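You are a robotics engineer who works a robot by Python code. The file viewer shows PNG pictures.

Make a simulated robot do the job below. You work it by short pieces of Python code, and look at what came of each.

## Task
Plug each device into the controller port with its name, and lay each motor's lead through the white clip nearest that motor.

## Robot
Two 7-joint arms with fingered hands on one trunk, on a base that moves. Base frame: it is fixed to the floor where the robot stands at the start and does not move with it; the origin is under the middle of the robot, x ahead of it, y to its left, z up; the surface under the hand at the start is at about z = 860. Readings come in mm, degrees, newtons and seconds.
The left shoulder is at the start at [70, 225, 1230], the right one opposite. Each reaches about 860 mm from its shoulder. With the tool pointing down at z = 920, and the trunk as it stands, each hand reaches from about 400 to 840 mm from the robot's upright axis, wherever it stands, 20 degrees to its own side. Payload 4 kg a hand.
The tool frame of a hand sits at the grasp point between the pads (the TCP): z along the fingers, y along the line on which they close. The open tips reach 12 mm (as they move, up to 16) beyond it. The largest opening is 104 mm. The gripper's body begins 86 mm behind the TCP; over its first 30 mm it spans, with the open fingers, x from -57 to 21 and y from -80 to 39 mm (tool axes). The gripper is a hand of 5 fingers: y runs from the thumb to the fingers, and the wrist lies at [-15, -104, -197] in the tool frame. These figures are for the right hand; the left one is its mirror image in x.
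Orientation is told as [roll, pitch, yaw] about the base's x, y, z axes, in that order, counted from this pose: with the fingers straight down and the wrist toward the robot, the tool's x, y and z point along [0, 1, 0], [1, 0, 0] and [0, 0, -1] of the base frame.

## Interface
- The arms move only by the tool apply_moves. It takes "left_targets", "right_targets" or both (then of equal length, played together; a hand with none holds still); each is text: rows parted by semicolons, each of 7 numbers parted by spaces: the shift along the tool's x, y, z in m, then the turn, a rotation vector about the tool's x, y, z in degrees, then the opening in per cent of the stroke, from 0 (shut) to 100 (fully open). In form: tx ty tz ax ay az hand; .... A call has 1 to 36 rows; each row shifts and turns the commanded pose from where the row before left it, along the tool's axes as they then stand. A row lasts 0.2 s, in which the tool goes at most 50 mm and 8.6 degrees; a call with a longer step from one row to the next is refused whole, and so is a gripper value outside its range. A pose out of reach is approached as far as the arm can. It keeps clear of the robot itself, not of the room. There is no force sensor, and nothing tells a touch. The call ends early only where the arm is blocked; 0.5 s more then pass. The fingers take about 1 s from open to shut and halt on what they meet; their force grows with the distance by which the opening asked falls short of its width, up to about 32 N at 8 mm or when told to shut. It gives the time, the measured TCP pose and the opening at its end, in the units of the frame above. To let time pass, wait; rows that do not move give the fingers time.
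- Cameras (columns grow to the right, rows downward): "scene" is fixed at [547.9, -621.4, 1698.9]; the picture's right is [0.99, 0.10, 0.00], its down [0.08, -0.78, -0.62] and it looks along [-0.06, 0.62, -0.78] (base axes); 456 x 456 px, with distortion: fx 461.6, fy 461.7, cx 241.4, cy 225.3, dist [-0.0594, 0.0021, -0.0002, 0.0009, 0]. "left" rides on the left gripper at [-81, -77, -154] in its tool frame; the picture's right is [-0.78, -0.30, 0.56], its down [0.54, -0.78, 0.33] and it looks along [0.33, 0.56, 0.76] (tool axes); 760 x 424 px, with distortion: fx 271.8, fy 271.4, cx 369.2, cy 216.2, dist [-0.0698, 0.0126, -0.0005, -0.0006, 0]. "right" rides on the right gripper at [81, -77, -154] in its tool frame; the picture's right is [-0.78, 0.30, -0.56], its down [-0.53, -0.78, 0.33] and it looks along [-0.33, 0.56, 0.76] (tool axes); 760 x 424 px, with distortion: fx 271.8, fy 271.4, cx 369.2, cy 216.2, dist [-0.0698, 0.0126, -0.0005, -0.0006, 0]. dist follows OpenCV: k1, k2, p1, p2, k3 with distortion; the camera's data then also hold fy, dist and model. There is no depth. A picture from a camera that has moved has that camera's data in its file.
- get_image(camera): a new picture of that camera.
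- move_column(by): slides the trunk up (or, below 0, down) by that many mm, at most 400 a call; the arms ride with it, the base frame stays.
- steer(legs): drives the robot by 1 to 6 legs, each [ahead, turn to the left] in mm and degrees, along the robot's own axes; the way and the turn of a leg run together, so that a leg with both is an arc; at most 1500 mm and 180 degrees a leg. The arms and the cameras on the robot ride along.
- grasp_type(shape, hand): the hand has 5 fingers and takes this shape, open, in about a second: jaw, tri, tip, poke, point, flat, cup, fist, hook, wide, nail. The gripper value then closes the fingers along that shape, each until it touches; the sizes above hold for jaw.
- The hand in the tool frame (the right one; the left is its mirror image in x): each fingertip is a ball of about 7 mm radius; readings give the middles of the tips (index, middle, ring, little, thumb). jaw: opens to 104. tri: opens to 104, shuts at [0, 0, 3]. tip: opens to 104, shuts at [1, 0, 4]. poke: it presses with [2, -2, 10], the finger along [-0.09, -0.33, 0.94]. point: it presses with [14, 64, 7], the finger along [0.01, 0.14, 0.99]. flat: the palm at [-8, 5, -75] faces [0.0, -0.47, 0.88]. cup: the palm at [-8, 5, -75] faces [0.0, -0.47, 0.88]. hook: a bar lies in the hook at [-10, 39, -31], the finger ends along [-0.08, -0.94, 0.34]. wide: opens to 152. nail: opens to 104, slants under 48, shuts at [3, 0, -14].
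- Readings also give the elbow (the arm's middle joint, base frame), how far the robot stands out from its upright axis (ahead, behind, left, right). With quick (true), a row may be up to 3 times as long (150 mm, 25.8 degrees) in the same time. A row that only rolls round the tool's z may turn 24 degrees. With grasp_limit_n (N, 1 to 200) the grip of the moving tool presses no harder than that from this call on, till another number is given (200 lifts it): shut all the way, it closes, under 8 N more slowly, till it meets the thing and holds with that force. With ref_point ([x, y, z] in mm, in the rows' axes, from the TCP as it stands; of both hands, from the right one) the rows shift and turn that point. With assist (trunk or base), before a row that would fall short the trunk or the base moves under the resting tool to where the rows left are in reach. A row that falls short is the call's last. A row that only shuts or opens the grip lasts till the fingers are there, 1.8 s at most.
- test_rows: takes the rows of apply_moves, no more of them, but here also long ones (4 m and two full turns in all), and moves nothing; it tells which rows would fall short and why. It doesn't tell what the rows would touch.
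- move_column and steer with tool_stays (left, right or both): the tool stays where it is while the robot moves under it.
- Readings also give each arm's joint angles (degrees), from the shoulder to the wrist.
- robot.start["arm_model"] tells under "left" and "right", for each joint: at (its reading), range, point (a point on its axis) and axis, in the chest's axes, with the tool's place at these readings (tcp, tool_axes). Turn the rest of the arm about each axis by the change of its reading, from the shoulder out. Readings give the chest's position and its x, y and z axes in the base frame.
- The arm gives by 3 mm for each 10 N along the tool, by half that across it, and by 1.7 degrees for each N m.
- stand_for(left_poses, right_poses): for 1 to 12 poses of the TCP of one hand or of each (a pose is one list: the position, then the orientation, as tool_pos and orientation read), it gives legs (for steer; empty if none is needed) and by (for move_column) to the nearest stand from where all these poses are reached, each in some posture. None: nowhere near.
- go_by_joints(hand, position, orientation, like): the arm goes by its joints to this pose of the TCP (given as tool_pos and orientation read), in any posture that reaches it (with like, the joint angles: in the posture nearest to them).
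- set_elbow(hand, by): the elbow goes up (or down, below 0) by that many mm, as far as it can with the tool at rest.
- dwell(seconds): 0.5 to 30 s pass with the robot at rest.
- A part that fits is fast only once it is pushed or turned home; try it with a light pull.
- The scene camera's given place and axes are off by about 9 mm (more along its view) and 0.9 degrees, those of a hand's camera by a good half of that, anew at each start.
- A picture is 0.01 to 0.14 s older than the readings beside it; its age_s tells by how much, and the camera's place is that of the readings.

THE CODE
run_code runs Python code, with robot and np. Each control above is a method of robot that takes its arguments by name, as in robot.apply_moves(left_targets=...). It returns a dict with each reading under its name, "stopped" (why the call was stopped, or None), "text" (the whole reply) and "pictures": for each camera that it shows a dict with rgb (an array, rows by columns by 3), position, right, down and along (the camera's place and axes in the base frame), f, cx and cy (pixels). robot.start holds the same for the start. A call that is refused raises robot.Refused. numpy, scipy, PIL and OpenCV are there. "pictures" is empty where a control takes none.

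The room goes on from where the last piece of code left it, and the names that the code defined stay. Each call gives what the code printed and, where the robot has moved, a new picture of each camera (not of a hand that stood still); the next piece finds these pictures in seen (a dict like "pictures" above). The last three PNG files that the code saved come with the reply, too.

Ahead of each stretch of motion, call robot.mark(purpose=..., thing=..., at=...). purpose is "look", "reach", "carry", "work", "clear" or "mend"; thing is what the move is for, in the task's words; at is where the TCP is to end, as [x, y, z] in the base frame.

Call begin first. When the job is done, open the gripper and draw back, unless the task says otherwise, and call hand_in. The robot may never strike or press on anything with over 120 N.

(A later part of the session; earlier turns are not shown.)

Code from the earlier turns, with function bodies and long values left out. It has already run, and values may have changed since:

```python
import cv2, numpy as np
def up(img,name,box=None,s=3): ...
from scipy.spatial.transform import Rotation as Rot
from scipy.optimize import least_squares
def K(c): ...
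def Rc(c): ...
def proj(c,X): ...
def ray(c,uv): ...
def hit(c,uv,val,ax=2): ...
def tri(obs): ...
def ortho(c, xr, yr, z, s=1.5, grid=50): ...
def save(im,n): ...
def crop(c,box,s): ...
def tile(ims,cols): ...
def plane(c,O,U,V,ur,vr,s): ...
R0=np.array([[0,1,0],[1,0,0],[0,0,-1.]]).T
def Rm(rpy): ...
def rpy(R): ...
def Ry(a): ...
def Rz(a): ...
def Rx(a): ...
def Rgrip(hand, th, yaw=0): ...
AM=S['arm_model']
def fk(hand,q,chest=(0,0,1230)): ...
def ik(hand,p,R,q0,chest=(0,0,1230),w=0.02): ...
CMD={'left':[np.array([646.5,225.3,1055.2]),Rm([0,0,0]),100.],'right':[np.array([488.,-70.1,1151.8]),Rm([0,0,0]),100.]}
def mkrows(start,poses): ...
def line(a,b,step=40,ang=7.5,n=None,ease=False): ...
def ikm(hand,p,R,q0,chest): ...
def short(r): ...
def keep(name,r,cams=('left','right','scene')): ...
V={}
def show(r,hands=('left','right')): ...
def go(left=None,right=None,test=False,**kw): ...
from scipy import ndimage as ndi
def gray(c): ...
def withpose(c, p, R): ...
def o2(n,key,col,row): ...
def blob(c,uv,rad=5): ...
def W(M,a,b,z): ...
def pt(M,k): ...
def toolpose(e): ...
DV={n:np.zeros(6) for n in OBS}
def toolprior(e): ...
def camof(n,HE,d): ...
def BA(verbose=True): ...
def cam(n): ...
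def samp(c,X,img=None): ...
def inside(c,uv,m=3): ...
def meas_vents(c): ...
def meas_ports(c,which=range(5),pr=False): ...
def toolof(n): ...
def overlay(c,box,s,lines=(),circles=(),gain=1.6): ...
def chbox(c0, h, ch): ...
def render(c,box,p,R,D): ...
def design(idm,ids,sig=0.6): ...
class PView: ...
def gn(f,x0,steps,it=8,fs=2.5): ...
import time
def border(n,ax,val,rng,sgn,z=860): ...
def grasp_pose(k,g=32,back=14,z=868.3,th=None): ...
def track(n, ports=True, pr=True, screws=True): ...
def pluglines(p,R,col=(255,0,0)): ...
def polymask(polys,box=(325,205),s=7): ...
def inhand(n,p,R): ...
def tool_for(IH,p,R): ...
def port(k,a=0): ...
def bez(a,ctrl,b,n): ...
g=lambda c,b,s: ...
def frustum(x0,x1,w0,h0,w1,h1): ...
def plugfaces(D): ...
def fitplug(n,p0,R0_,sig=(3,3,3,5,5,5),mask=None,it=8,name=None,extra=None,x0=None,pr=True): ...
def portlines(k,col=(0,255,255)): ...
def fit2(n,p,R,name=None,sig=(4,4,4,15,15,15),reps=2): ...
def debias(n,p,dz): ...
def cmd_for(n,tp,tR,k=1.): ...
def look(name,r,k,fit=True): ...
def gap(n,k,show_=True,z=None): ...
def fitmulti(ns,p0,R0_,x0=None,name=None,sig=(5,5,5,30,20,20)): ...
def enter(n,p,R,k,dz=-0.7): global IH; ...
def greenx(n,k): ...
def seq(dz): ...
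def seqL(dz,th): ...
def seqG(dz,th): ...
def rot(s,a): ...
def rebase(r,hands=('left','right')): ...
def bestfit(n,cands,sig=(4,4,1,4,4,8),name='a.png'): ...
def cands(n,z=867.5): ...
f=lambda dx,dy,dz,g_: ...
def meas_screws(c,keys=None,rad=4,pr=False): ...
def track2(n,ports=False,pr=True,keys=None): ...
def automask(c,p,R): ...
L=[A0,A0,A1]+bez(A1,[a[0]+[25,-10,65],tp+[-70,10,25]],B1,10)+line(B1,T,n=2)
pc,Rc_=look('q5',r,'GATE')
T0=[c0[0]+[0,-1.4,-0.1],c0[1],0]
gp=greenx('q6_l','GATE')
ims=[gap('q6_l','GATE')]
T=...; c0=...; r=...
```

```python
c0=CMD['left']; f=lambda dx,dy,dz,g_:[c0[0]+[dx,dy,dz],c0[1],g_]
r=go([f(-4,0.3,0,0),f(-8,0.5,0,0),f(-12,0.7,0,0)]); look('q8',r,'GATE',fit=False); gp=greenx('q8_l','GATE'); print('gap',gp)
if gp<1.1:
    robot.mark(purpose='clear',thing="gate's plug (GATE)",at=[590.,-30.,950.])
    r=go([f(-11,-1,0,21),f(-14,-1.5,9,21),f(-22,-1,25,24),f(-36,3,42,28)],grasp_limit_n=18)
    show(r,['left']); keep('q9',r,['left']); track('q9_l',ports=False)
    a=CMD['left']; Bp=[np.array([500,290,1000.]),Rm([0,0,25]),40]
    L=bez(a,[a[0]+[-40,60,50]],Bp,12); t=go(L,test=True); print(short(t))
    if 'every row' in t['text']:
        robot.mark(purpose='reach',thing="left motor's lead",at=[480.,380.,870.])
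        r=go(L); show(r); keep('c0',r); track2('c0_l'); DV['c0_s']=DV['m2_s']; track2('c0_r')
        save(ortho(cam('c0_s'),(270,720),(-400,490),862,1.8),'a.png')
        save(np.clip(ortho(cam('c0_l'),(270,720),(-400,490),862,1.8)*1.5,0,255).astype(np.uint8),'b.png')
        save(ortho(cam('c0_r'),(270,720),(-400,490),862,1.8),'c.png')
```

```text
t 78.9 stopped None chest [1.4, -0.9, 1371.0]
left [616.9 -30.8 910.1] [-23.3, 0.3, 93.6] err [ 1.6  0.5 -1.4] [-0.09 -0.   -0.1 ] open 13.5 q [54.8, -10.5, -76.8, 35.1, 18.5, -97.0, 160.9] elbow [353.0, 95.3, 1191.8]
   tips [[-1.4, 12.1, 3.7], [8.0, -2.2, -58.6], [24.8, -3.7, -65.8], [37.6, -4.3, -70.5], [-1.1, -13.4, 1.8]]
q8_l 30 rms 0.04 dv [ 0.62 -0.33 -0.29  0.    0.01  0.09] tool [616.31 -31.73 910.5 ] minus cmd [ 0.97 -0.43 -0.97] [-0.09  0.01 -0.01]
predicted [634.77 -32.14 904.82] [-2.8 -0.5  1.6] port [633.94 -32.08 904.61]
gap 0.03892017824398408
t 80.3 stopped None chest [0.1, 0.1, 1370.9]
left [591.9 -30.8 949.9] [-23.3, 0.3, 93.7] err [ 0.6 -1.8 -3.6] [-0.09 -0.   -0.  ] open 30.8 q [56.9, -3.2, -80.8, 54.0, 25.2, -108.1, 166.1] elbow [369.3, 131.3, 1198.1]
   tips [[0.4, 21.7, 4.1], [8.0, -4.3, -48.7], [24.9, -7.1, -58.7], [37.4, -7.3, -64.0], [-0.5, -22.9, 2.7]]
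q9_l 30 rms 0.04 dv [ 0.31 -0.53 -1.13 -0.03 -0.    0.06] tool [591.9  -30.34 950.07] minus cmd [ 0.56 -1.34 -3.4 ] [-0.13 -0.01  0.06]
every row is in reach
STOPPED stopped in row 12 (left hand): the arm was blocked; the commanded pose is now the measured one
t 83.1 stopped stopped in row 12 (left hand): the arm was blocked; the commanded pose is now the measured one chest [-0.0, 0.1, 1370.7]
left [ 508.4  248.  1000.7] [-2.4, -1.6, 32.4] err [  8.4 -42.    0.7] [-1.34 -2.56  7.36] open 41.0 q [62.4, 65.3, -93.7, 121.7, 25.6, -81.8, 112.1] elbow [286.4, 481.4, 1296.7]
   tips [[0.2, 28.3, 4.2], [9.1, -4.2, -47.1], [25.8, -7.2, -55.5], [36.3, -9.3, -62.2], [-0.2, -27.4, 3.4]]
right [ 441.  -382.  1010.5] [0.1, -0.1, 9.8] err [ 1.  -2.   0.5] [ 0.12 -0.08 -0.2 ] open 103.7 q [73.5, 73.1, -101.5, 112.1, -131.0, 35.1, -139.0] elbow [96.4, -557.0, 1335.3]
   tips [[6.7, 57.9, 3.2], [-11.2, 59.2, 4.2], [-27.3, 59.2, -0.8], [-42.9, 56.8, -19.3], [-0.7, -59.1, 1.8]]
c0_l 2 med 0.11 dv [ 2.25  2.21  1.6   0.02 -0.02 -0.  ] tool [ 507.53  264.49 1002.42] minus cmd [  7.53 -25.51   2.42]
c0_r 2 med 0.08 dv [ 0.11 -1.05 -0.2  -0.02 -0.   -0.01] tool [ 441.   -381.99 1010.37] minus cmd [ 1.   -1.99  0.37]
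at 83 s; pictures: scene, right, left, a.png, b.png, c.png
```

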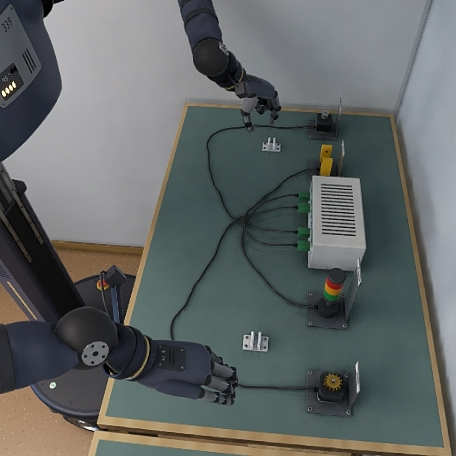

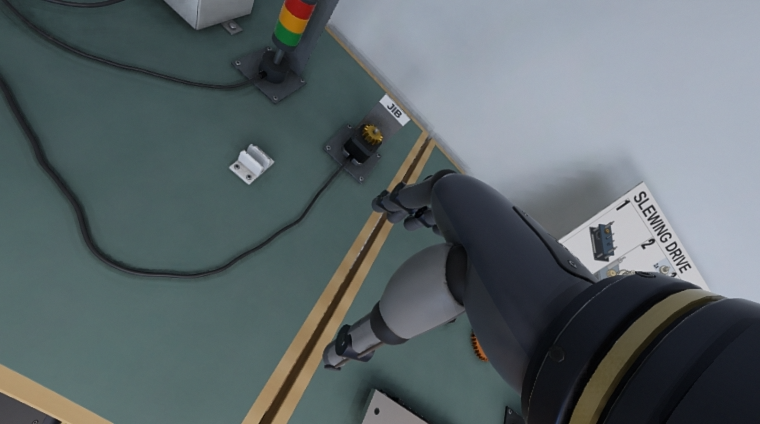

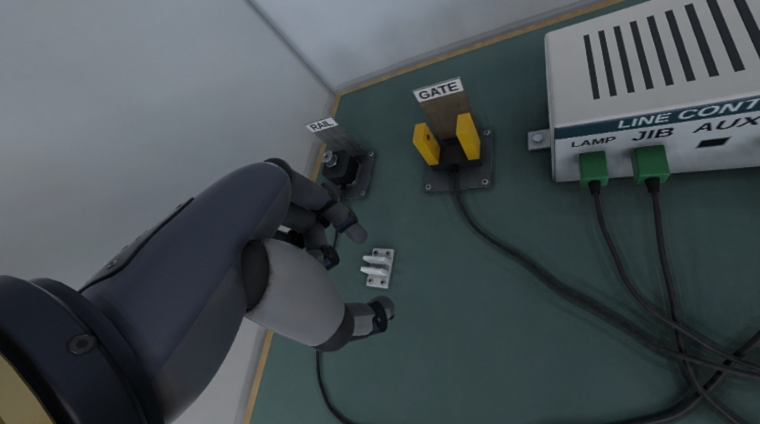

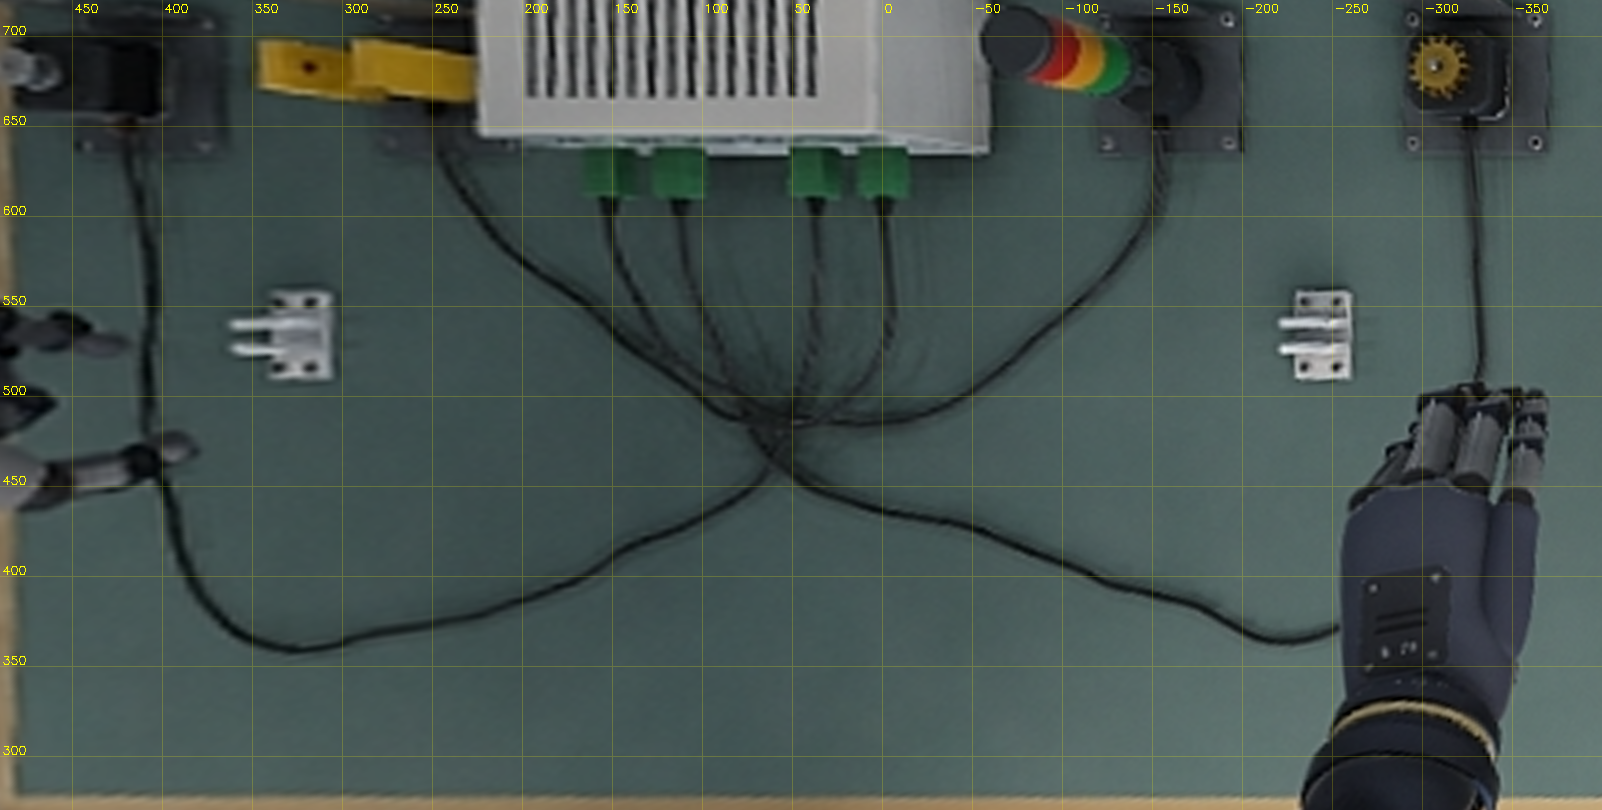

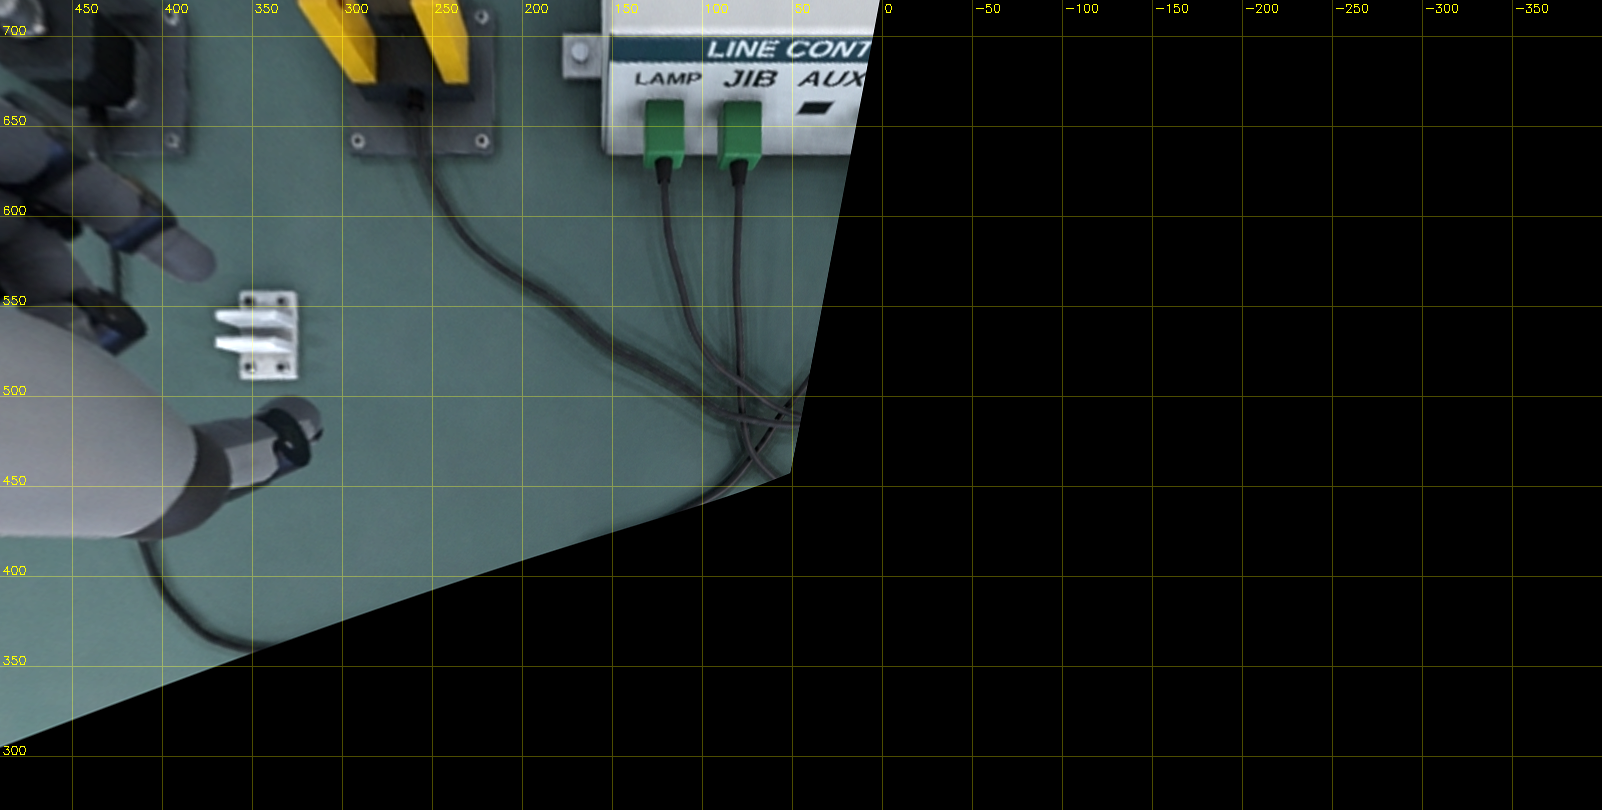

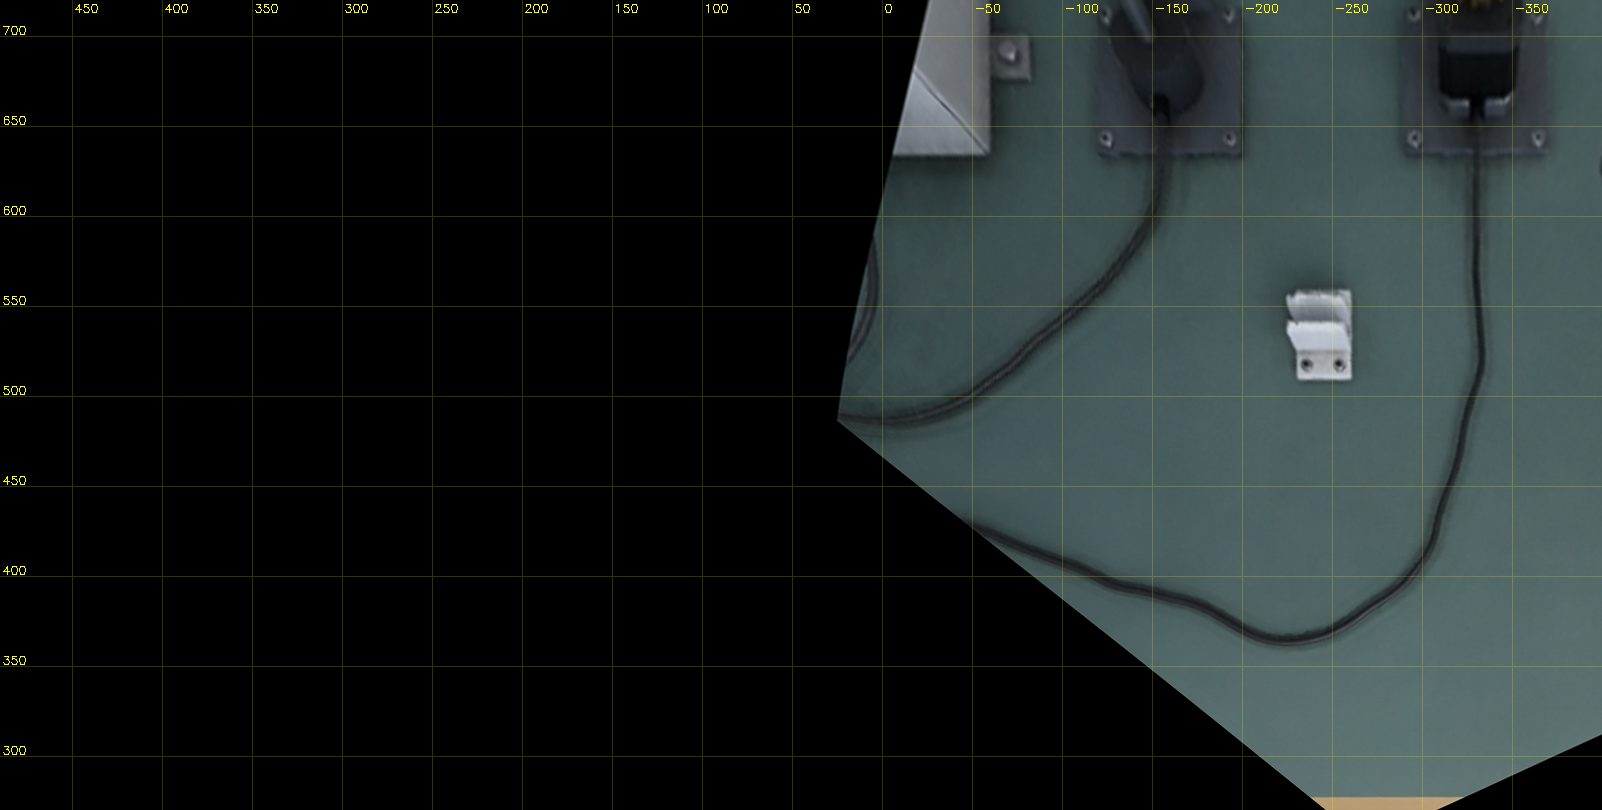

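```python
rebase(r,['left']); V['c0_l']['cmd']=[CMD['left'][0].copy(),CMD['left'][1].copy(),40]; DV['c0_l']=np.zeros(6); track2('c0_l')
print(r['stands out'],r['chest position'],r['chest axes'],r['robot x, y, heading'])
A_=[];b_=[]
for n,uvs in (('c0_l',[(247,2),(330,88)]),('c0_s',[(430,2),(398,100)]),('m1_l',[(187,2),(298,124)]),('k4_l',[(461,3),(458,18)]),('j17_l',[(481,3),(479,25)])):
    for uv in uvs:
        d=ray(cam(n),uv)[0]; nn=np.array([-d[1],d[0]]); nn/=np.linalg.norm(nn); A_.append(nn); b_.append(nn@cam(n)['position'][:2])
s=np.linalg.lstsq(np.array(A_),np.array(b_),rcond=None); print('room corner',s[0],np.array(A_)@s[0]-b_)
def fkb(hand,q,hd,cz):
    p,R,P_=fk(hand,q,(0,0,cz)); Z=Rz(hd); return Z@p,Z@R,P_@Z.T
p,R,P_=fkb('left',r['left_joint angles'],-8.8,1370.5); print(p,P_[3],P_[5])
def Rlead(hand,yaw,th=0):
    # pinch line along x at yaw 0; th>0 leans the wrist to the little-finger side
    return Rz(yaw)@Rx(-th if hand=='left' else th)@R0
def ikw(hand,p,R,q0,hd,cz,ymax=440):
    rg=np.array(AM[hand]['range'])
    def f(q):
        a,B,P_=fkb(hand,q,hd,cz); m=np.minimum(q-rg[:,0],rg[:,1]-q)
        return np.r_[a-p,Rot.from_matrix(B@R.T).as_rotvec()*300,0.002*(q-q0),0.02*np.maximum(0,20-m),0.02*max(0,P_[3][1]-ymax)]
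    s=least_squares(f,np.clip(q0,rg[:,0]+1,rg[:,1]-1),bounds=(rg[:,0],rg[:,1])); return s.x,np.linalg.norm(s.fun[:6])
for th in (0,-15):
  for ym in (400,340):
    q=np.array([30,40,-60,115,0,-90,70.])
    for pt_,yw in (((385,378,873),-45),((372,362,873),-30),((534,358,930),0),((534,358,875),0)):
        q,e=ikw('left',np.array(pt_,float),Rlead('left',yw,th),q,-8.8,1370.5,ym); P_=fkb('left',q,-8.8,1370.5)[2]
        print(th,ym,pt_,yw,q.round(),round(e,1),'elbow',P_[3].round(),'wrist',P_[5].round())
```

```text
c0_l 18 med 0.06 dv [-0.04  0.31 -0.22 -0.17 -0.08  0.07] tool [ 508.04  248.59 1000.83] minus cmd [-0.36  0.59  0.13]
[572.0, 270.0, 583.0, 606.0] [-0.0, 0.1, 1370.7] [[0.9883, -0.1527, -0.0002], [0.1527, 0.9883, 0.0006], [0.0001, -0.0006, 1.0]] [-5.2, -0.4, -8.8]
room corner [896.81634807 524.18327699] [-4.41177641  2.55651742  1.00086304 -4.75453108 -2.83812751  0.49730205
  3.2788032  -0.84153988  2.68113684  2.65232706]
[ 507.63838543  250.03489439 1001.21417748] [ 283.9690068   478.67146249 1297.22160884] [ 402.4983844   210.47122664 1194.62774428]
0 400 (385, 378, 873) -45 [  83.   83. -147.   99.   40.   11.   24.] 0.0 elbow [ 199.  527. 1348.] wrist [ 322.  462. 1070.]
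0 400 (372, 362, 873) -30 [  80.   85. -147.  107.  122.   15.  -48.] 0.0 elbow [ 192.  529. 1347.] wrist [ 289.  427. 1070.]
0 400 (534, 358, 930) 0 [  91.   70. -147.   98.  164.   24.  -52.] 40.0 elbow [ 270.  497. 1355.] wrist [ 410.  395. 1097.]
0 400 (534, 358, 875) 0 [  84.   62. -147.   91.  164.   25.  -45.] 16.9 elbow [ 306.  471. 1337.] wrist [ 422.  385. 1061.]
0 340 (385, 378, 873) -45 [  83.   83. -147.   99.   40.   11.   24.] 0.0 elbow [ 199.  527. 1348.] wrist [ 322.  462. 1070.]
0 340 (372, 362, 873) -30 [  80.   85. -147.  107.  122.   15.  -48.] 0.0 elbow [ 192.  529. 1347.] wrist [ 289.  427. 1070.]
0 340 (534, 358, 930) 0 [  91.   70. -147.   98.  164.   24.  -52.] 40.0 elbow [ 270.  497. 1355.] wrist [ 410.  395. 1097.]
0 340 (534, 358, 875) 0 [  84.   62. -147.   91.  164.   25.  -45.] 16.9 elbow [ 306.  471. 1337.] wrist [ 422.  385. 1061.]
-15 400 (385, 378, 873) -45 [  79.   84. -147.  107.  -59.  -19.  112.] 0.0 elbow [ 194.  529. 1346.] wrist [ 285.  426. 1067.]
-15 400 (372, 362, 873) -30 [  76.   81. -147.  114.  -37.  -36.  103.] 0.0 elbow [ 209.  523. 1339.] wrist [ 263.  382. 1067.]
-15 400 (534, 358, 930) 0 [  95.   62. -147.  105.   16.  -46.   98.] 0.0 elbow [ 309.  471. 1368.] wrist [ 430.  321. 1124.]
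-15 400 (534, 358, 875) 0 [  86.   55. -147.   96.    9.  -43.  109.] 0.0 elbow [ 336.  444. 1339.] wrist [ 430.  321. 1069.]
-15 340 (385, 378, 873) -45 [  79.   84. -147.  107.  -59.  -19.  112.] 0.0 elbow [ 194.  529. 1346.] wrist [ 285.  426. 1067.]
-15 340 (372, 362, 873) -30 [  76.   81. -147.  114.  -37.  -36.  103.] 0.0 elbow [ 209.  523. 1339.] wrist [ 263.  382. 1067.]
-15 340 (534, 358, 930) 0 [  95.   62. -147.  105.   16.  -46.   98.] 0.1 elbow [ 309.  471. 1368.] wrist [ 430.  321. 1124.]
-15 340 (534, 358, 875) 0 [  86.   55. -147.   96.    9.  -43.  109.] 0.0 elbow [ 336.  444. 1339.] wrist [ 430.  321. 1069.]
at 83 s; pictures: none, as the robot has not moved
```

```python
rng=np.random.default_rng(0)
def ikall(hand,p,R,hd,cz,n=40):
    rg=np.array(AM[hand]['range']); out=[]
    for i in range(n):
        q0=rng.uniform(rg[:,0]+5,rg[:,1]-5); q0[0]=rng.uniform(-40,90); q0[1]=rng.uniform(-10,80); q0[2]=rng.uniform(-100,40); q0[3]=100
        def f(q):
            a,B,P_=fkb(hand,q,hd,cz); return np.r_[a-p,Rot.from_matrix(B@R.T).as_rotvec()*300,0.002*(q-q0)]
        s=least_squares(f,q0,bounds=(rg[:,0],rg[:,1]),max_nfev=40)
        if np.linalg.norm(s.fun[:6])<1: out.append((s.x,fkb(hand,s.x,hd,cz)[2]))
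    return sorted(out,key=lambda o:o[1][3][2])
t0=time.time()
for pt_,yw in (((380,372,873),-35),((534,358,930),0)):
    print(pt_)
    for q,P_ in ikall('left',np.array(pt_,float),Rlead('left',yw,-12),-8.8,1370.5,30):
        if q[5]<0: print('  ',q.round(),'elbow',P_[3].round(),'wrist',P_[5].round())
print(time.time()-t0)
```

```text
(380, 372, 873)
   [-15.  -2.  47. 110.  42. -75. -77.] elbow [  30.  226. 1048.] wrist [ 279.  410. 1069.]
   [-36.  82. -24. 110. -23. -17.  76.] elbow [ 135.  536. 1314.] wrist [ 279.  410. 1069.]
   [-35.  82. -24. 110. -23. -17.  76.] elbow [ 136.  536. 1314.] wrist [ 279.  410. 1069.]
   [-27.  84. -34. 110. -29. -18.  83.] elbow [ 147.  536. 1321.] wrist [ 279.  410. 1069.]
   [-22.  84. -40. 110. -31. -18.  86.] elbow [ 151.  535. 1323.] wrist [ 279.  410. 1069.]
   [-21.  84. -40. 110. -31. -18.  86.] elbow [ 151.  535. 1323.] wrist [ 279.  410. 1069.]
   [-12.  85. -50. 110. -33. -19.  89.] elbow [ 157.  535. 1326.] wrist [ 279.  410. 1069.]
   [ -4.  86. -59. 110. -35. -19.  92.] elbow [ 161.  534. 1328.] wrist [ 279.  410. 1069.]
   [ -2.  86. -61. 110. -35. -19.  92.] elbow [ 161.  534. 1328.] wrist [ 279.  410. 1069.]
   [ -2.  86. -62. 110. -35. -19.  92.] elbow [ 162.  534. 1328.] wrist [ 279.  410. 1069.]
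   [  8.  86. -72. 110. -36. -20.  94.] elbow [ 165.  534. 1330.] wrist [ 279.  410. 1069.]
   [ 15.  86. -79. 110. -37. -20.  95.] elbow [ 168.  534. 1331.] wrist [ 279.  410. 1069.]
   [ 20.  86. -84. 110. -38. -20.  96.] elbow [ 169.  533. 1332.] wrist [ 279.  410. 1069.]
   [ 24.  86. -89. 110. -38. -21.  97.] elbow [ 171.  533. 1333.] wrist [ 279.  410. 1069.]
   [  35.   86. -100.  110.  -39.  -21.   98.] elbow [ 174.  533. 1334.] wrist [ 279.  410. 1069.]
(534, 358, 930)
   [  7.  -2.  34. 104.   1. -71. -30.] elbow [ 160.  201. 1045.] wrist [ 430.  332. 1126.]
   [  9.  -5.  36. 104.  -0. -71. -34.] elbow [ 166.  187. 1047.] wrist [ 430.  332. 1126.]
   [ -3.  19.  15. 104.  10. -68.  -4.] elbow [ 126.  324. 1060.] wrist [ 430.  332. 1126.]
   [ -5.  31.   6. 104.  14. -66.  10.] elbow [ 125.  382. 1088.] wrist [ 430.  332. 1126.]
   [ -5.  40.  -2. 104.  16. -63.  20.] elbow [ 132.  422. 1117.] wrist [ 430.  332. 1126.]
   [ -3.  52. -14. 104.  19. -59.  34.] elbow [ 151.  465. 1163.] wrist [ 430.  332. 1126.]
   [ -2.  54. -16. 104.  19. -59.  36.] elbow [ 156.  471. 1172.] wrist [ 430.  332. 1126.]
   [  2.  60. -25. 104.  20. -56.  44.] elbow [ 171.  487. 1201.] wrist [ 430.  332. 1126.]
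   [  4.  62. -28. 104.  20. -56.  46.] elbow [ 176.  491. 1208.] wrist [ 430.  332. 1126.]
   [  8.  65. -35. 104.  20. -54.  50.] elbow [ 185.  496. 1223.] wrist [ 430.  332. 1126.]
   [  9.  66. -37. 104.  21. -54.  52.] elbow [ 188.  498. 1228.] wrist [ 430.  332. 1126.]
   [ 12.  67. -40. 104.  21. -53.  53.] elbow [ 192.  500. 1234.] wrist [ 430.  332. 1126.]
   [ 12.  67. -41. 104.  21. -53.  54.] elbow [ 193.  500. 1237.] wrist [ 430.  332. 1126.]
   [ 13.  68. -43. 104.  21. -53.  55.] elbow [ 195.  501. 1239.] wrist [ 430.  332. 1126.]
   [ 14.  68. -43. 104.  21. -53.  55.] elbow [ 196.  501. 1240.] wrist [ 430.  332. 1126.]
   [ 17.  69. -48. 104.  21. -52.  57.] elbow [ 201.  503. 1249.] wrist [ 430.  332. 1126.]
   [  70.  -23.  113.  104.  -20.  -57. -107.] elbow [ 373.   56. 1259.] wrist [ 430.  332. 1126.]
   [ 23.  70. -55. 104.  21. -51.  60.] elbow [ 208.  505. 1259.] wrist [ 430.  332. 1126.]
   [ 27.  71. -60. 104.  21. -51.  62.] elbow [ 213.  505. 1266.] wrist [ 430.  332. 1126.]
   [ 34.  72. -70. 104.  20. -50.  66.] elbow [ 222.  506. 1278.] wrist [ 430.  332. 1126.]
   [ 37.  73. -72. 104.  20. -50.  67.] elbow [ 224.  506. 1280.] wrist [ 430.  332. 1126.]
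13.199960947036743
at 83 s; pictures: none, as the robot has not moved
```

```python
robot.mark(purpose='mend',thing="left elbow, away from the side wall",at=[508.,248.,1001.])
r=robot.set_elbow(hand='left',by=-230); show(r,['left']); print(r['stands out']); keep('c1',r,['left','scene']); DV['c1_s']=DV['m2_s']; track2('c1_l')
def trace(n,pts,z=862.3,step=8,w=9):
    # snap a rough polyline to the dark lead
    c=cam(n); P_=np.array(pts,float); s=np.r_[0,np.cumsum(np.linalg.norm(np.diff(P_,axis=0),axis=1))]
    t=np.arange(0,s[-1],step); Q=np.c_[np.interp(t,s,P_[:,0]),np.interp(t,s,P_[:,1])]
    img=c['rgb'][...,1].astype(np.float32)
    for it in range(3):
        Q=np.r_[Q[:1],(Q[:-2]+2*Q[1:-1]+Q[2:])/4,Q[-1:]]
        T=np.gradient(Q,axis=0); T/=np.linalg.norm(T,axis=1,keepdims=True); N=np.c_[-T[:,1],T[:,0]]
        for i in range(len(Q)):
            d=np.arange(-w,w+.01,.25); gg=np.mean([samp(c,np.c_[Q[i]+d[:,None]*N[i]+k*T[i],np.full(len(d),z)],img)[0] for k in(-2,0,2)],0)
            ww=np.clip((np.percentile(gg,70)+gg.min())/2-gg,0,None); Q[i]=Q[i]+N[i]*(ww*d).sum()/max(ww.sum(),1e-6)
    s=np.r_[0,np.cumsum(np.linalg.norm(np.diff(Q,axis=0),axis=1))]; T=np.gradient(ndi.gaussian_filter1d(Q,1,axis=0,mode='nearest'),axis=0)
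    return Q,s,np.degrees(np.arctan2(T[:,1],T[:,0]))%360
Q,s,hd=trace('c1_s',[(440,397),(410,390),(385,378),(368,358),(360,325),(365,295),(375,245),(390,185),(420,130),(450,72)])
for a,b,c_ in list(zip(Q,s,hd))[:22]: print(a.round(1),round(b+216),round(c_))
print(s[-1]+216)
def simarm(hand,q,poses,hd,cz):
    out=[]
    for x in poses:
        q,e=ik(hand,Rz(-hd)@x[0],Rz(-hd)@x[1],np.array(q,float),(0,0,cz)); P_=fkb(hand,q,hd,cz)[2]; out.append((q,e,P_[3],P_[5]))
    return out
o=simarm('left',V['q9_l']['r']['left_joint angles'],L[:11],-8.8,1370.5)[-1]; print('check of my arm model',o[0].round(),o[2].round())
```

```text
t 84.7 stopped stopped (left hand): the arm was blocked; the commanded pose is now the measured one chest [-0.2, 0.5, 1369.9]
left [ 508.7  247.6 1000.7] [-2.5, -1.5, 32.6] err [ 0.3 -0.4  0. ] [-0.14  0.03  0.2 ] open 41.1 q [32.1, 61.6, -57.6, 121.8, 19.7, -87.6, 98.4] elbow [247.2, 473.2, 1230.5]
   tips [[0.2, 28.3, 4.2], [9.1, -4.2, -47.1], [25.8, -7.2, -55.5], [36.3, -9.3, -62.2], [1.3, -27.9, 2.8]]
[572.0, 270.0, 583.0, 605.0]
c1_l 18 med 0.03 dv [ 0.2   0.27 -0.18 -0.1  -0.1  -0.01] tool [ 508.33  248.23 1000.81] minus cmd [-0.07  0.23  0.11]
[440.4 395.3] 216 192
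[432.6 393.4] 224 192
[424.7 392.1] 232 193
[417.  390.4] 240 196
[409.4 388.1] 248 200
[402.3 384.7] 256 204
[395.1 381.6] 264 209
[388.4 377.6] 271 215
[382.6 372.5] 279 221
[376.9 367.1] 287 226
[371.5 361.4] 295 233
[367.1 354.9] 303 241
[364.  347.5] 311 249
[361.7 339.7] 319 256
[360.1 331.8] 327 262
[359.1 323.8] 335 269
[359.8 315.7] 343 276
[361.  307.7] 351 281
[363.  299.9] 359 285
[365.9 292.3] 367 285
[367.8 284.5] 375 283
[369.3 276.6] 383 281
599.7436060485368
check of my arm model [ 64.  70. -96. 122.  26. -76. 107.] [ 268.  492. 1310.]
at 85 s; pictures: scene
```

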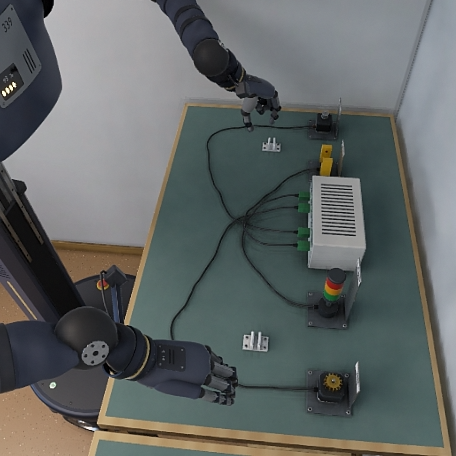

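```python
rebase(r,['left'])
c=cam('c1_s'); save(crop(c,(0,0,456,300),3),'a.png')
for uv in ((50,249),(140,253),(50,241),(140,245)): print(uv,hit(c,uv,0)[0].round(),hit(c,uv,80)[0].round())
c=cam('c1_l'); save(np.clip(crop(c,(0,0,400,424),2)*1.6,0,255).astype(np.uint8),'b.png')
q=r['left_joint angles']
for tg in ([508,200,1000],[508,150,1000],[540,180,1000],[560,200,1010],[480,150,1000]):
    Lx=line(CMD['left'],[np.array(tg,float),CMD['left'][1],40],n=4); o=simarm('left',q,Lx,-8.8,1370.5); print(tg,[x[2].round() for x in o])
```

```text
(50, 249) [-453.  507.    0.] [-406.  454.   80.]
(140, 253) [-31. 524.   0.] [ -4. 470.  80.]
(50, 241) [-469.  551.   -0.] [-422.  496.   80.]
(140, 245) [-42. 568.   0.] [-14. 512.  80.]
[508, 200, 1000] [array([ 252.,  467., 1222.]), array([ 258.,  459., 1215.]), array([ 264.,  450., 1208.]), array([ 270.,  441., 1201.])]
[508, 150, 1000] [array([ 259.,  458., 1214.]), array([ 271.,  440., 1200.]), array([ 282.,  421., 1188.]), array([ 293.,  401., 1177.])]
[540, 180, 1000] [array([ 258.,  461., 1218.]), array([ 270.,  446., 1208.]), array([ 281.,  432., 1199.]), array([ 291.,  416., 1192.])]
[560, 200, 1010] [array([ 258.,  463., 1221.]), array([ 270.,  451., 1214.]), array([ 281.,  438., 1208.]), array([ 292.,  425., 1203.])]
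[480, 150, 1000] [array([ 256.,  460., 1215.]), array([ 265.,  444., 1201.]), array([ 275.,  427., 1187.]), array([ 284.,  407., 1174.])]
at 85 s; pictures: a.png, b.png
```

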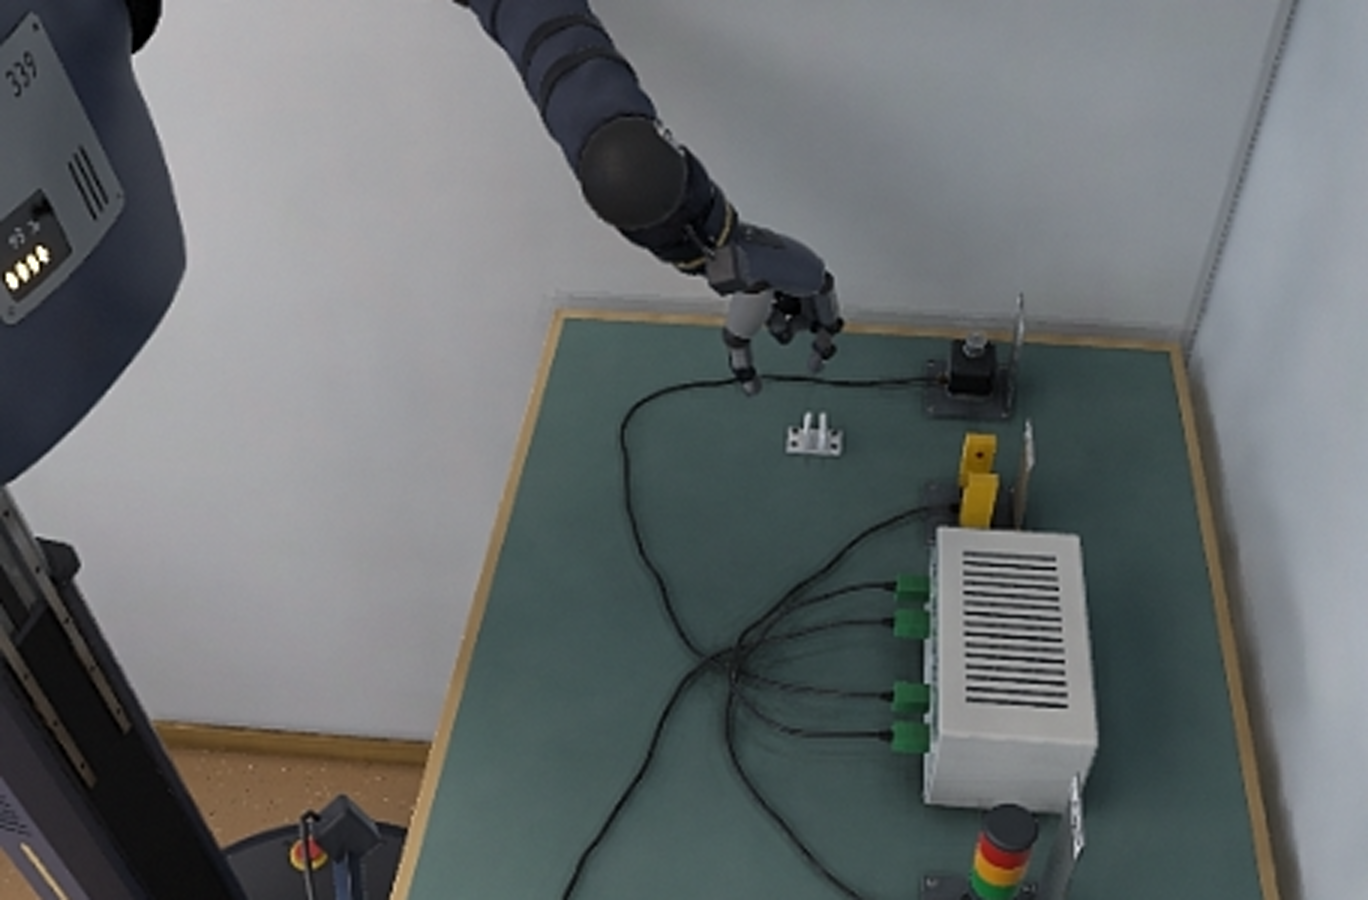

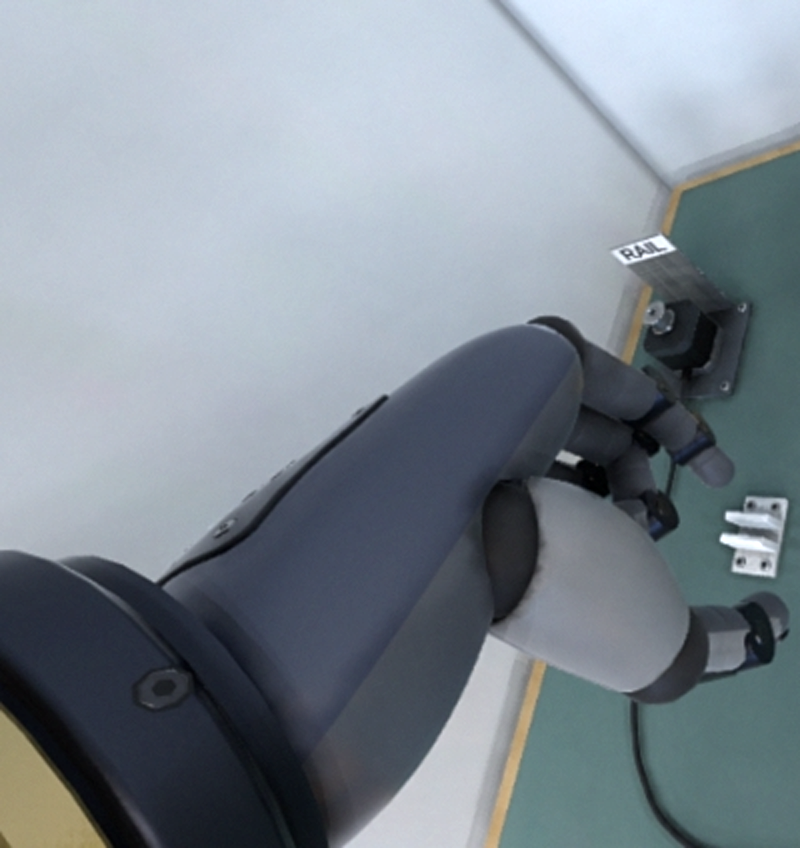

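```python
q0=np.array(r['left_joint angles'])
def ike(hand,p,R,q0,hd,cz,ey):
    rg=np.array(AM[hand]['range'])
    def f(q):
        a,B,P_=fkb(hand,q,hd,cz); return np.r_[a-p,Rot.from_matrix(B@R.T).as_rotvec()*300,0.002*(q-q0),0.05*(P_[3][1]-ey)]
    s=least_squares(f,q0,bounds=(rg[:,0],rg[:,1])); return s.x,np.linalg.norm(s.fun[:6])
YP=-52; THL=-18
pick=np.array([399.,383.,874.]); pre=pick+[0,0,45]
for ey in (370,320):
    q1,e=ike('left',pre,Rlead('left',YP,THL),np.array([-15,15,30,112,30,-75,-50.]),-8.8,1370.5,ey)
    print(ey,q1.round(),round(e,2))
    for u in np.linspace(0,1,9):
        p,R,P_=fkb('left',q0+(q1-q0)*u,-8.8,1370.5); print('   ',round(u,2),'tcp',p.round(),rpy(R).round(),'elbow',P_[3].round(),'wrist',P_[5].round())
    a=[pre,Rlead('left',YP,THL),30]; b=[pick,a[1],0]; c_=[np.array([540,360,935.]),Rlead('left',8,THL),0]; d=[np.array([536,360,875.]),Rlead('left',0,THL),0]
    Lx=line(a,b,n=2)+bez(b,[pick+[0,0,70]],c_,9)+line(c_,d,n=2)
    print([(tuple(x[2].round().astype(int).tolist()),round(x[1],1)) for x in simarm('left',q1,Lx,-8.8,1370.5)])
```

```text
370 [-29.  23.  33. 111.  61. -64. -74.] 0.0
    0.0 tcp [ 508.  248. 1002.] [-3. -2. 32.] elbow [ 246.  475. 1231.] wrist [ 402.  209. 1195.]
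    0.12 tcp [495. 220. 991.] [ 1.  6. 17.] elbow [ 236.  463. 1201.] wrist [ 411.  206. 1197.]
    0.25 tcp [484. 202. 983.] [ 0. 11.  2.] elbow [ 218.  450. 1172.] wrist [ 417.  213. 1196.]
    0.38 tcp [476. 196. 976.] [ -2.  12. -12.] elbow [ 193.  437. 1146.] wrist [ 420.  230. 1191.]
    0.5 tcp [469. 205. 968.] [ -3.  10. -25.] elbow [ 162.  424. 1124.] wrist [ 418.  257. 1180.]
    0.62 tcp [462. 227. 958.] [ -3.   6. -35.] elbow [ 126.  412. 1108.] wrist [ 408.  294. 1164.]
    0.75 tcp [451. 265. 944.] [  1.   2. -42.] elbow [  84.  398. 1098.] wrist [ 386.  338. 1145.]
    0.88 tcp [432. 317. 930.] [  9.  -1. -48.] elbow [  40.  385. 1096.] wrist [ 349.  387. 1126.]
    1.0 tcp [399. 383. 919.] [ 18.   0. -52.] elbow [  -5.  370. 1101.] wrist [ 298.  437. 1111.]
[((-4, 364, 1097), np.float64(0.0)), ((-2, 358, 1093), np.float64(0.0)), ((-5, 349, 1090), np.float64(0.0)), ((-2, 336, 1083), np.float64(0.0)), ((12, 319, 1071), np.float64(0.0)), ((36, 298, 1059), np.float64(0.0)), ((63, 274, 1048), np.float64(0.0)), ((92, 251, 1042), np.float64(0.0)), ((119, 230, 1041), np.float64(0.0)), ((142, 213, 1042), np.float64(0.0)), ((160, 201, 1045), np.float64(0.0)), ((147, 210, 1043), np.float64(0.0)), ((136, 221, 1042), np.float64(0.0))]
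320 [-22.  14.  39. 111.  56. -74. -80.] 0.0
    0.0 tcp [ 508.  248. 1002.] [-3. -2. 32.] elbow [ 246.  475. 1231.] wrist [ 402.  209. 1195.]
    0.12 tcp [ 503.  216. 1000.] [ 1.  4. 17.] elbow [ 240.  458. 1198.] wrist [ 414.  201. 1205.]
    0.25 tcp [499. 196. 999.] [1. 9. 2.] elbow [ 226.  440. 1166.] wrist [ 424.  206. 1210.]
    0.38 tcp [495. 192. 998.] [ -1.  10. -12.] elbow [ 204.  422. 1136.] wrist [ 431.  223. 1210.]
    0.5 tcp [492. 202. 992.] [ -2.   8. -24.] elbow [ 175.  403. 1111.] wrist [ 431.  252. 1202.]
    0.62 tcp [485. 228. 981.] [ -1.   5. -34.] elbow [ 141.  384. 1091.] wrist [ 422.  292. 1185.]
    0.75 tcp [471. 268. 963.] [  3.   1. -42.] elbow [ 101.  363. 1077.] wrist [ 398.  339. 1162.]
    0.88 tcp [444. 321. 941.] [ 10.  -1. -48.] elbow [  58.  342. 1070.] wrist [ 358.  388. 1136.]
    1.0 tcp [399. 383. 919.] [ 18.   0. -52.] elbow [  13.  320. 1072.] wrist [ 298.  437. 1111.]
[((13, 314, 1070), np.float64(0.0)), ((14, 309, 1067), np.float64(0.0)), ((13, 300, 1065), np.float64(0.0)), ((18, 286, 1060), np.float64(0.0)), ((33, 270, 1053), np.float64(0.0)), ((57, 250, 1045), np.float64(0.0)), ((84, 228, 1041), np.float64(0.0)), ((111, 206, 1040), np.float64(0.0)), ((137, 186, 1043), np.float64(0.0)), ((159, 171, 1047), np.float64(0.0)), ((176, 160, 1052), np.float64(0.0)), ((162, 171, 1048), np.float64(0.0)), ((151, 182, 1045), np.float64(0.0))]
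at 85 s; pictures: none, as the robot has not moved
```

```python
q1,e=ike('left',pre,Rlead('left',YP,THL),np.array([-15,15,30,112,30,-75,-50.]),-8.8,1370.5,370)
robot.mark(purpose='reach',thing="left motor's lead",at=[399.,383.,874.])
Rp=Rlead('left',YP,THL)
r=robot.go_by_joints(hand='left',position=[float(v) for v in pre],orientation=[float(v) for v in rpy(Rp)],like=[float(v) for v in q1])
CMD['left']=[pre.copy(),Rp,40]; show(r,['left']); print(r['stands out']); keep('c2',r,['left','scene']); DV['c2_s']=DV['m2_s']; track2('c2_l')
save(np.clip(ortho(cam('c2_l'),(330,580),(290,450),862.3,5,grid=20)*1.5,0,255).astype(np.uint8),'a.png')
```

```text
t 88.5 stopped None chest [0.5, 0.5, 1370.2]
left [399.9 382.8 918.2] [18.1, 0.1, -52.0] err [ 0.9 -0.2 -0.8] [ 0.14 -0.02 -0.  ] open 41.1 q [-30.8, 25.3, 32.0, 111.3, 62.6, -62.1, -72.4] elbow [-11.0, 381.6, 1109.7]
   tips [[0.2, 28.3, 4.2], [9.1, -4.2, -47.1], [25.8, -7.2, -55.5], [36.3, -9.3, -62.2], [1.3, -27.9, 2.8]]
[572.0, 270.0, 534.0, 605.0]
c2_l 1 med 0.07 dv [ 0.09 -2.3   0.45 -0.01 -0.01 -0.01] tool [399.2  381.14 919.  ] minus cmd [ 0.2  -1.86  0.  ]
at 88 s; pictures: scene, left, a.png
```

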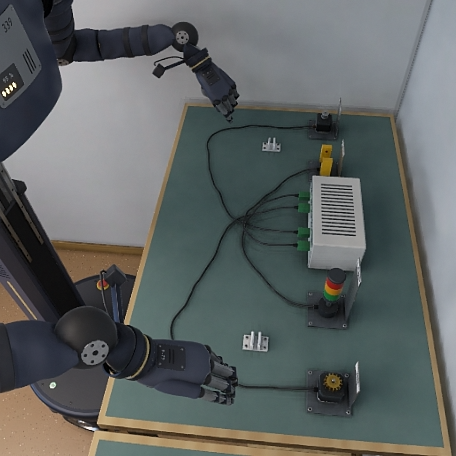

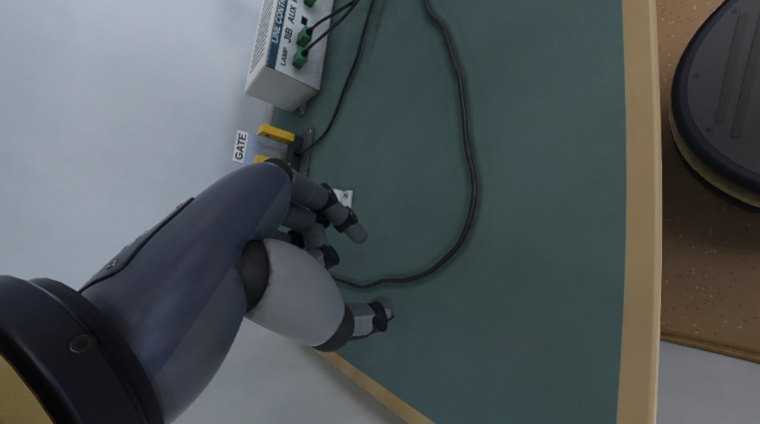

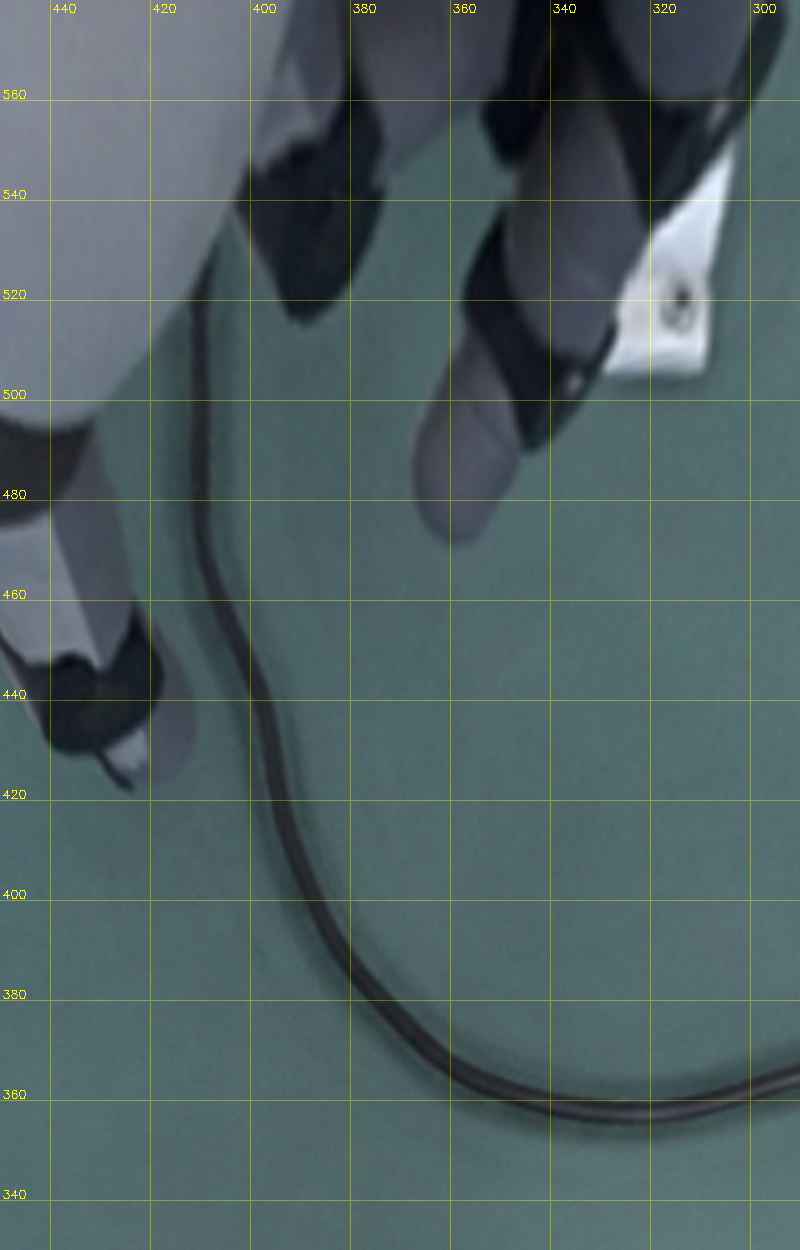

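```python
DV['c2_l']=np.zeros(6); tp_,tR_=toolof('c2_l')
Q,s,hd=trace('c2_l',[(425,396),(410,392),(395,386),(380,375),(368,362),(360,345)],step=5,w=6)
print(tp_.round(1)); 
for a,c_ in zip(Q,hd): print(a.round(1),round(c_),end=' | ')
i=np.argmin(np.abs(Q[:,0]-392)); yw=-55
Rp=Rlead('left',yw,THL)@Rx(3); print(Rp[:,1].round(3))
p=np.array([Q[i,0],Q[i,1],870.0])-Rp@[0,-0.5,3.5]-np.r_[(tp_-CMD['left'][0])[:2],0]
a=CMD['left']; G=[p,Rp,20]; A=[p+[0,0,12],Rp,22]
L=line(a,A,n=2)+line(A,G,n=2)
c_=[np.array([540,360,935.]),Rlead('left',8,THL),0]; d=[np.array([536,360,875.]),Rlead('left',0,THL),0]
t=go(L+bez([p,Rp,0],[p+[0,0,70]],c_,10)+line(c_,d,n=2),test=True); print(p,short(t))
if 'every row' in t['text']:
    r=go(L); show(r,['left']); keep('c3',r,['left']); DV['c3_l']=np.zeros(6)
    r=go([[p,Rp,0]],grasp_limit_n=6); show(r,['left']); keep('c4',r,['left']); DV['c4_l']=np.zeros(6)
    save(tile([g(V[n]['c'],(330,215,440,325),7) for n in('c3_l','c4_l')],2),'a.png')
```

```text
[399.1 383.4 918.6]
[424.7 397.3] 191 | [419.7 396.4] 193 | [414.8 395.3] 195 | [409.9 393.8] 198 | [405.2 392.1] 201 | [400.5 390.1] 204 | [395.9 388. ] 207 | [391.4 385.6] 211 | [387.1 382.8] 216 | [383.1 379.6] 220 | [379.3 376.2] 222 | [375.6 372.7] 225 | [372.  369.1] 228 | [368.6 365.3] 232 | [365.6 361.1] 238 | [363.2 356.6] 244 | [361.4 351.8] 248 | [359.8 347. ] 250 | [ 0.586 -0.809 -0.05 ]
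[390.75911524 383.94841428 873.29924872] every row is in reach
t 89.7 stopped None chest [-1.0, -0.4, 1369.4]
left [390.  383.5 872.4] [18.1, 2.7, -53.9] err [-0.8 -0.4 -0.9] [-0.08 -0.15  0.17] open 24.3 q [-29.9, 23.9, 28.4, 105.2, 60.6, -59.1, -78.3] elbow [-5.1, 372.0, 1103.9]
   tips [[-0.3, 17.0, 2.8], [8.7, -4.4, -47.8], [25.8, -7.2, -55.5], [36.1, -8.1, -61.6], [-1.5, -17.7, 2.2]]
t 91.0 stopped None chest [-1.0, -0.4, 1369.4]
left [390.3 383.5 872.9] [18.1, 2.7, -53.9] err [-0.5 -0.4 -0.4] [-0.08 -0.15  0.17] open 0.2 q [-29.9, 23.9, 28.4, 105.3, 60.6, -59.1, -78.2] elbow [-5.1, 372.0, 1103.9]
   tips [[-1.7, 5.8, 5.0], [9.3, -4.1, -49.4], [25.7, -6.5, -57.0], [35.7, -8.3, -63.0], [0.5, -4.0, 3.2]]
at 91 s; pictures: scene, left, a.png
```

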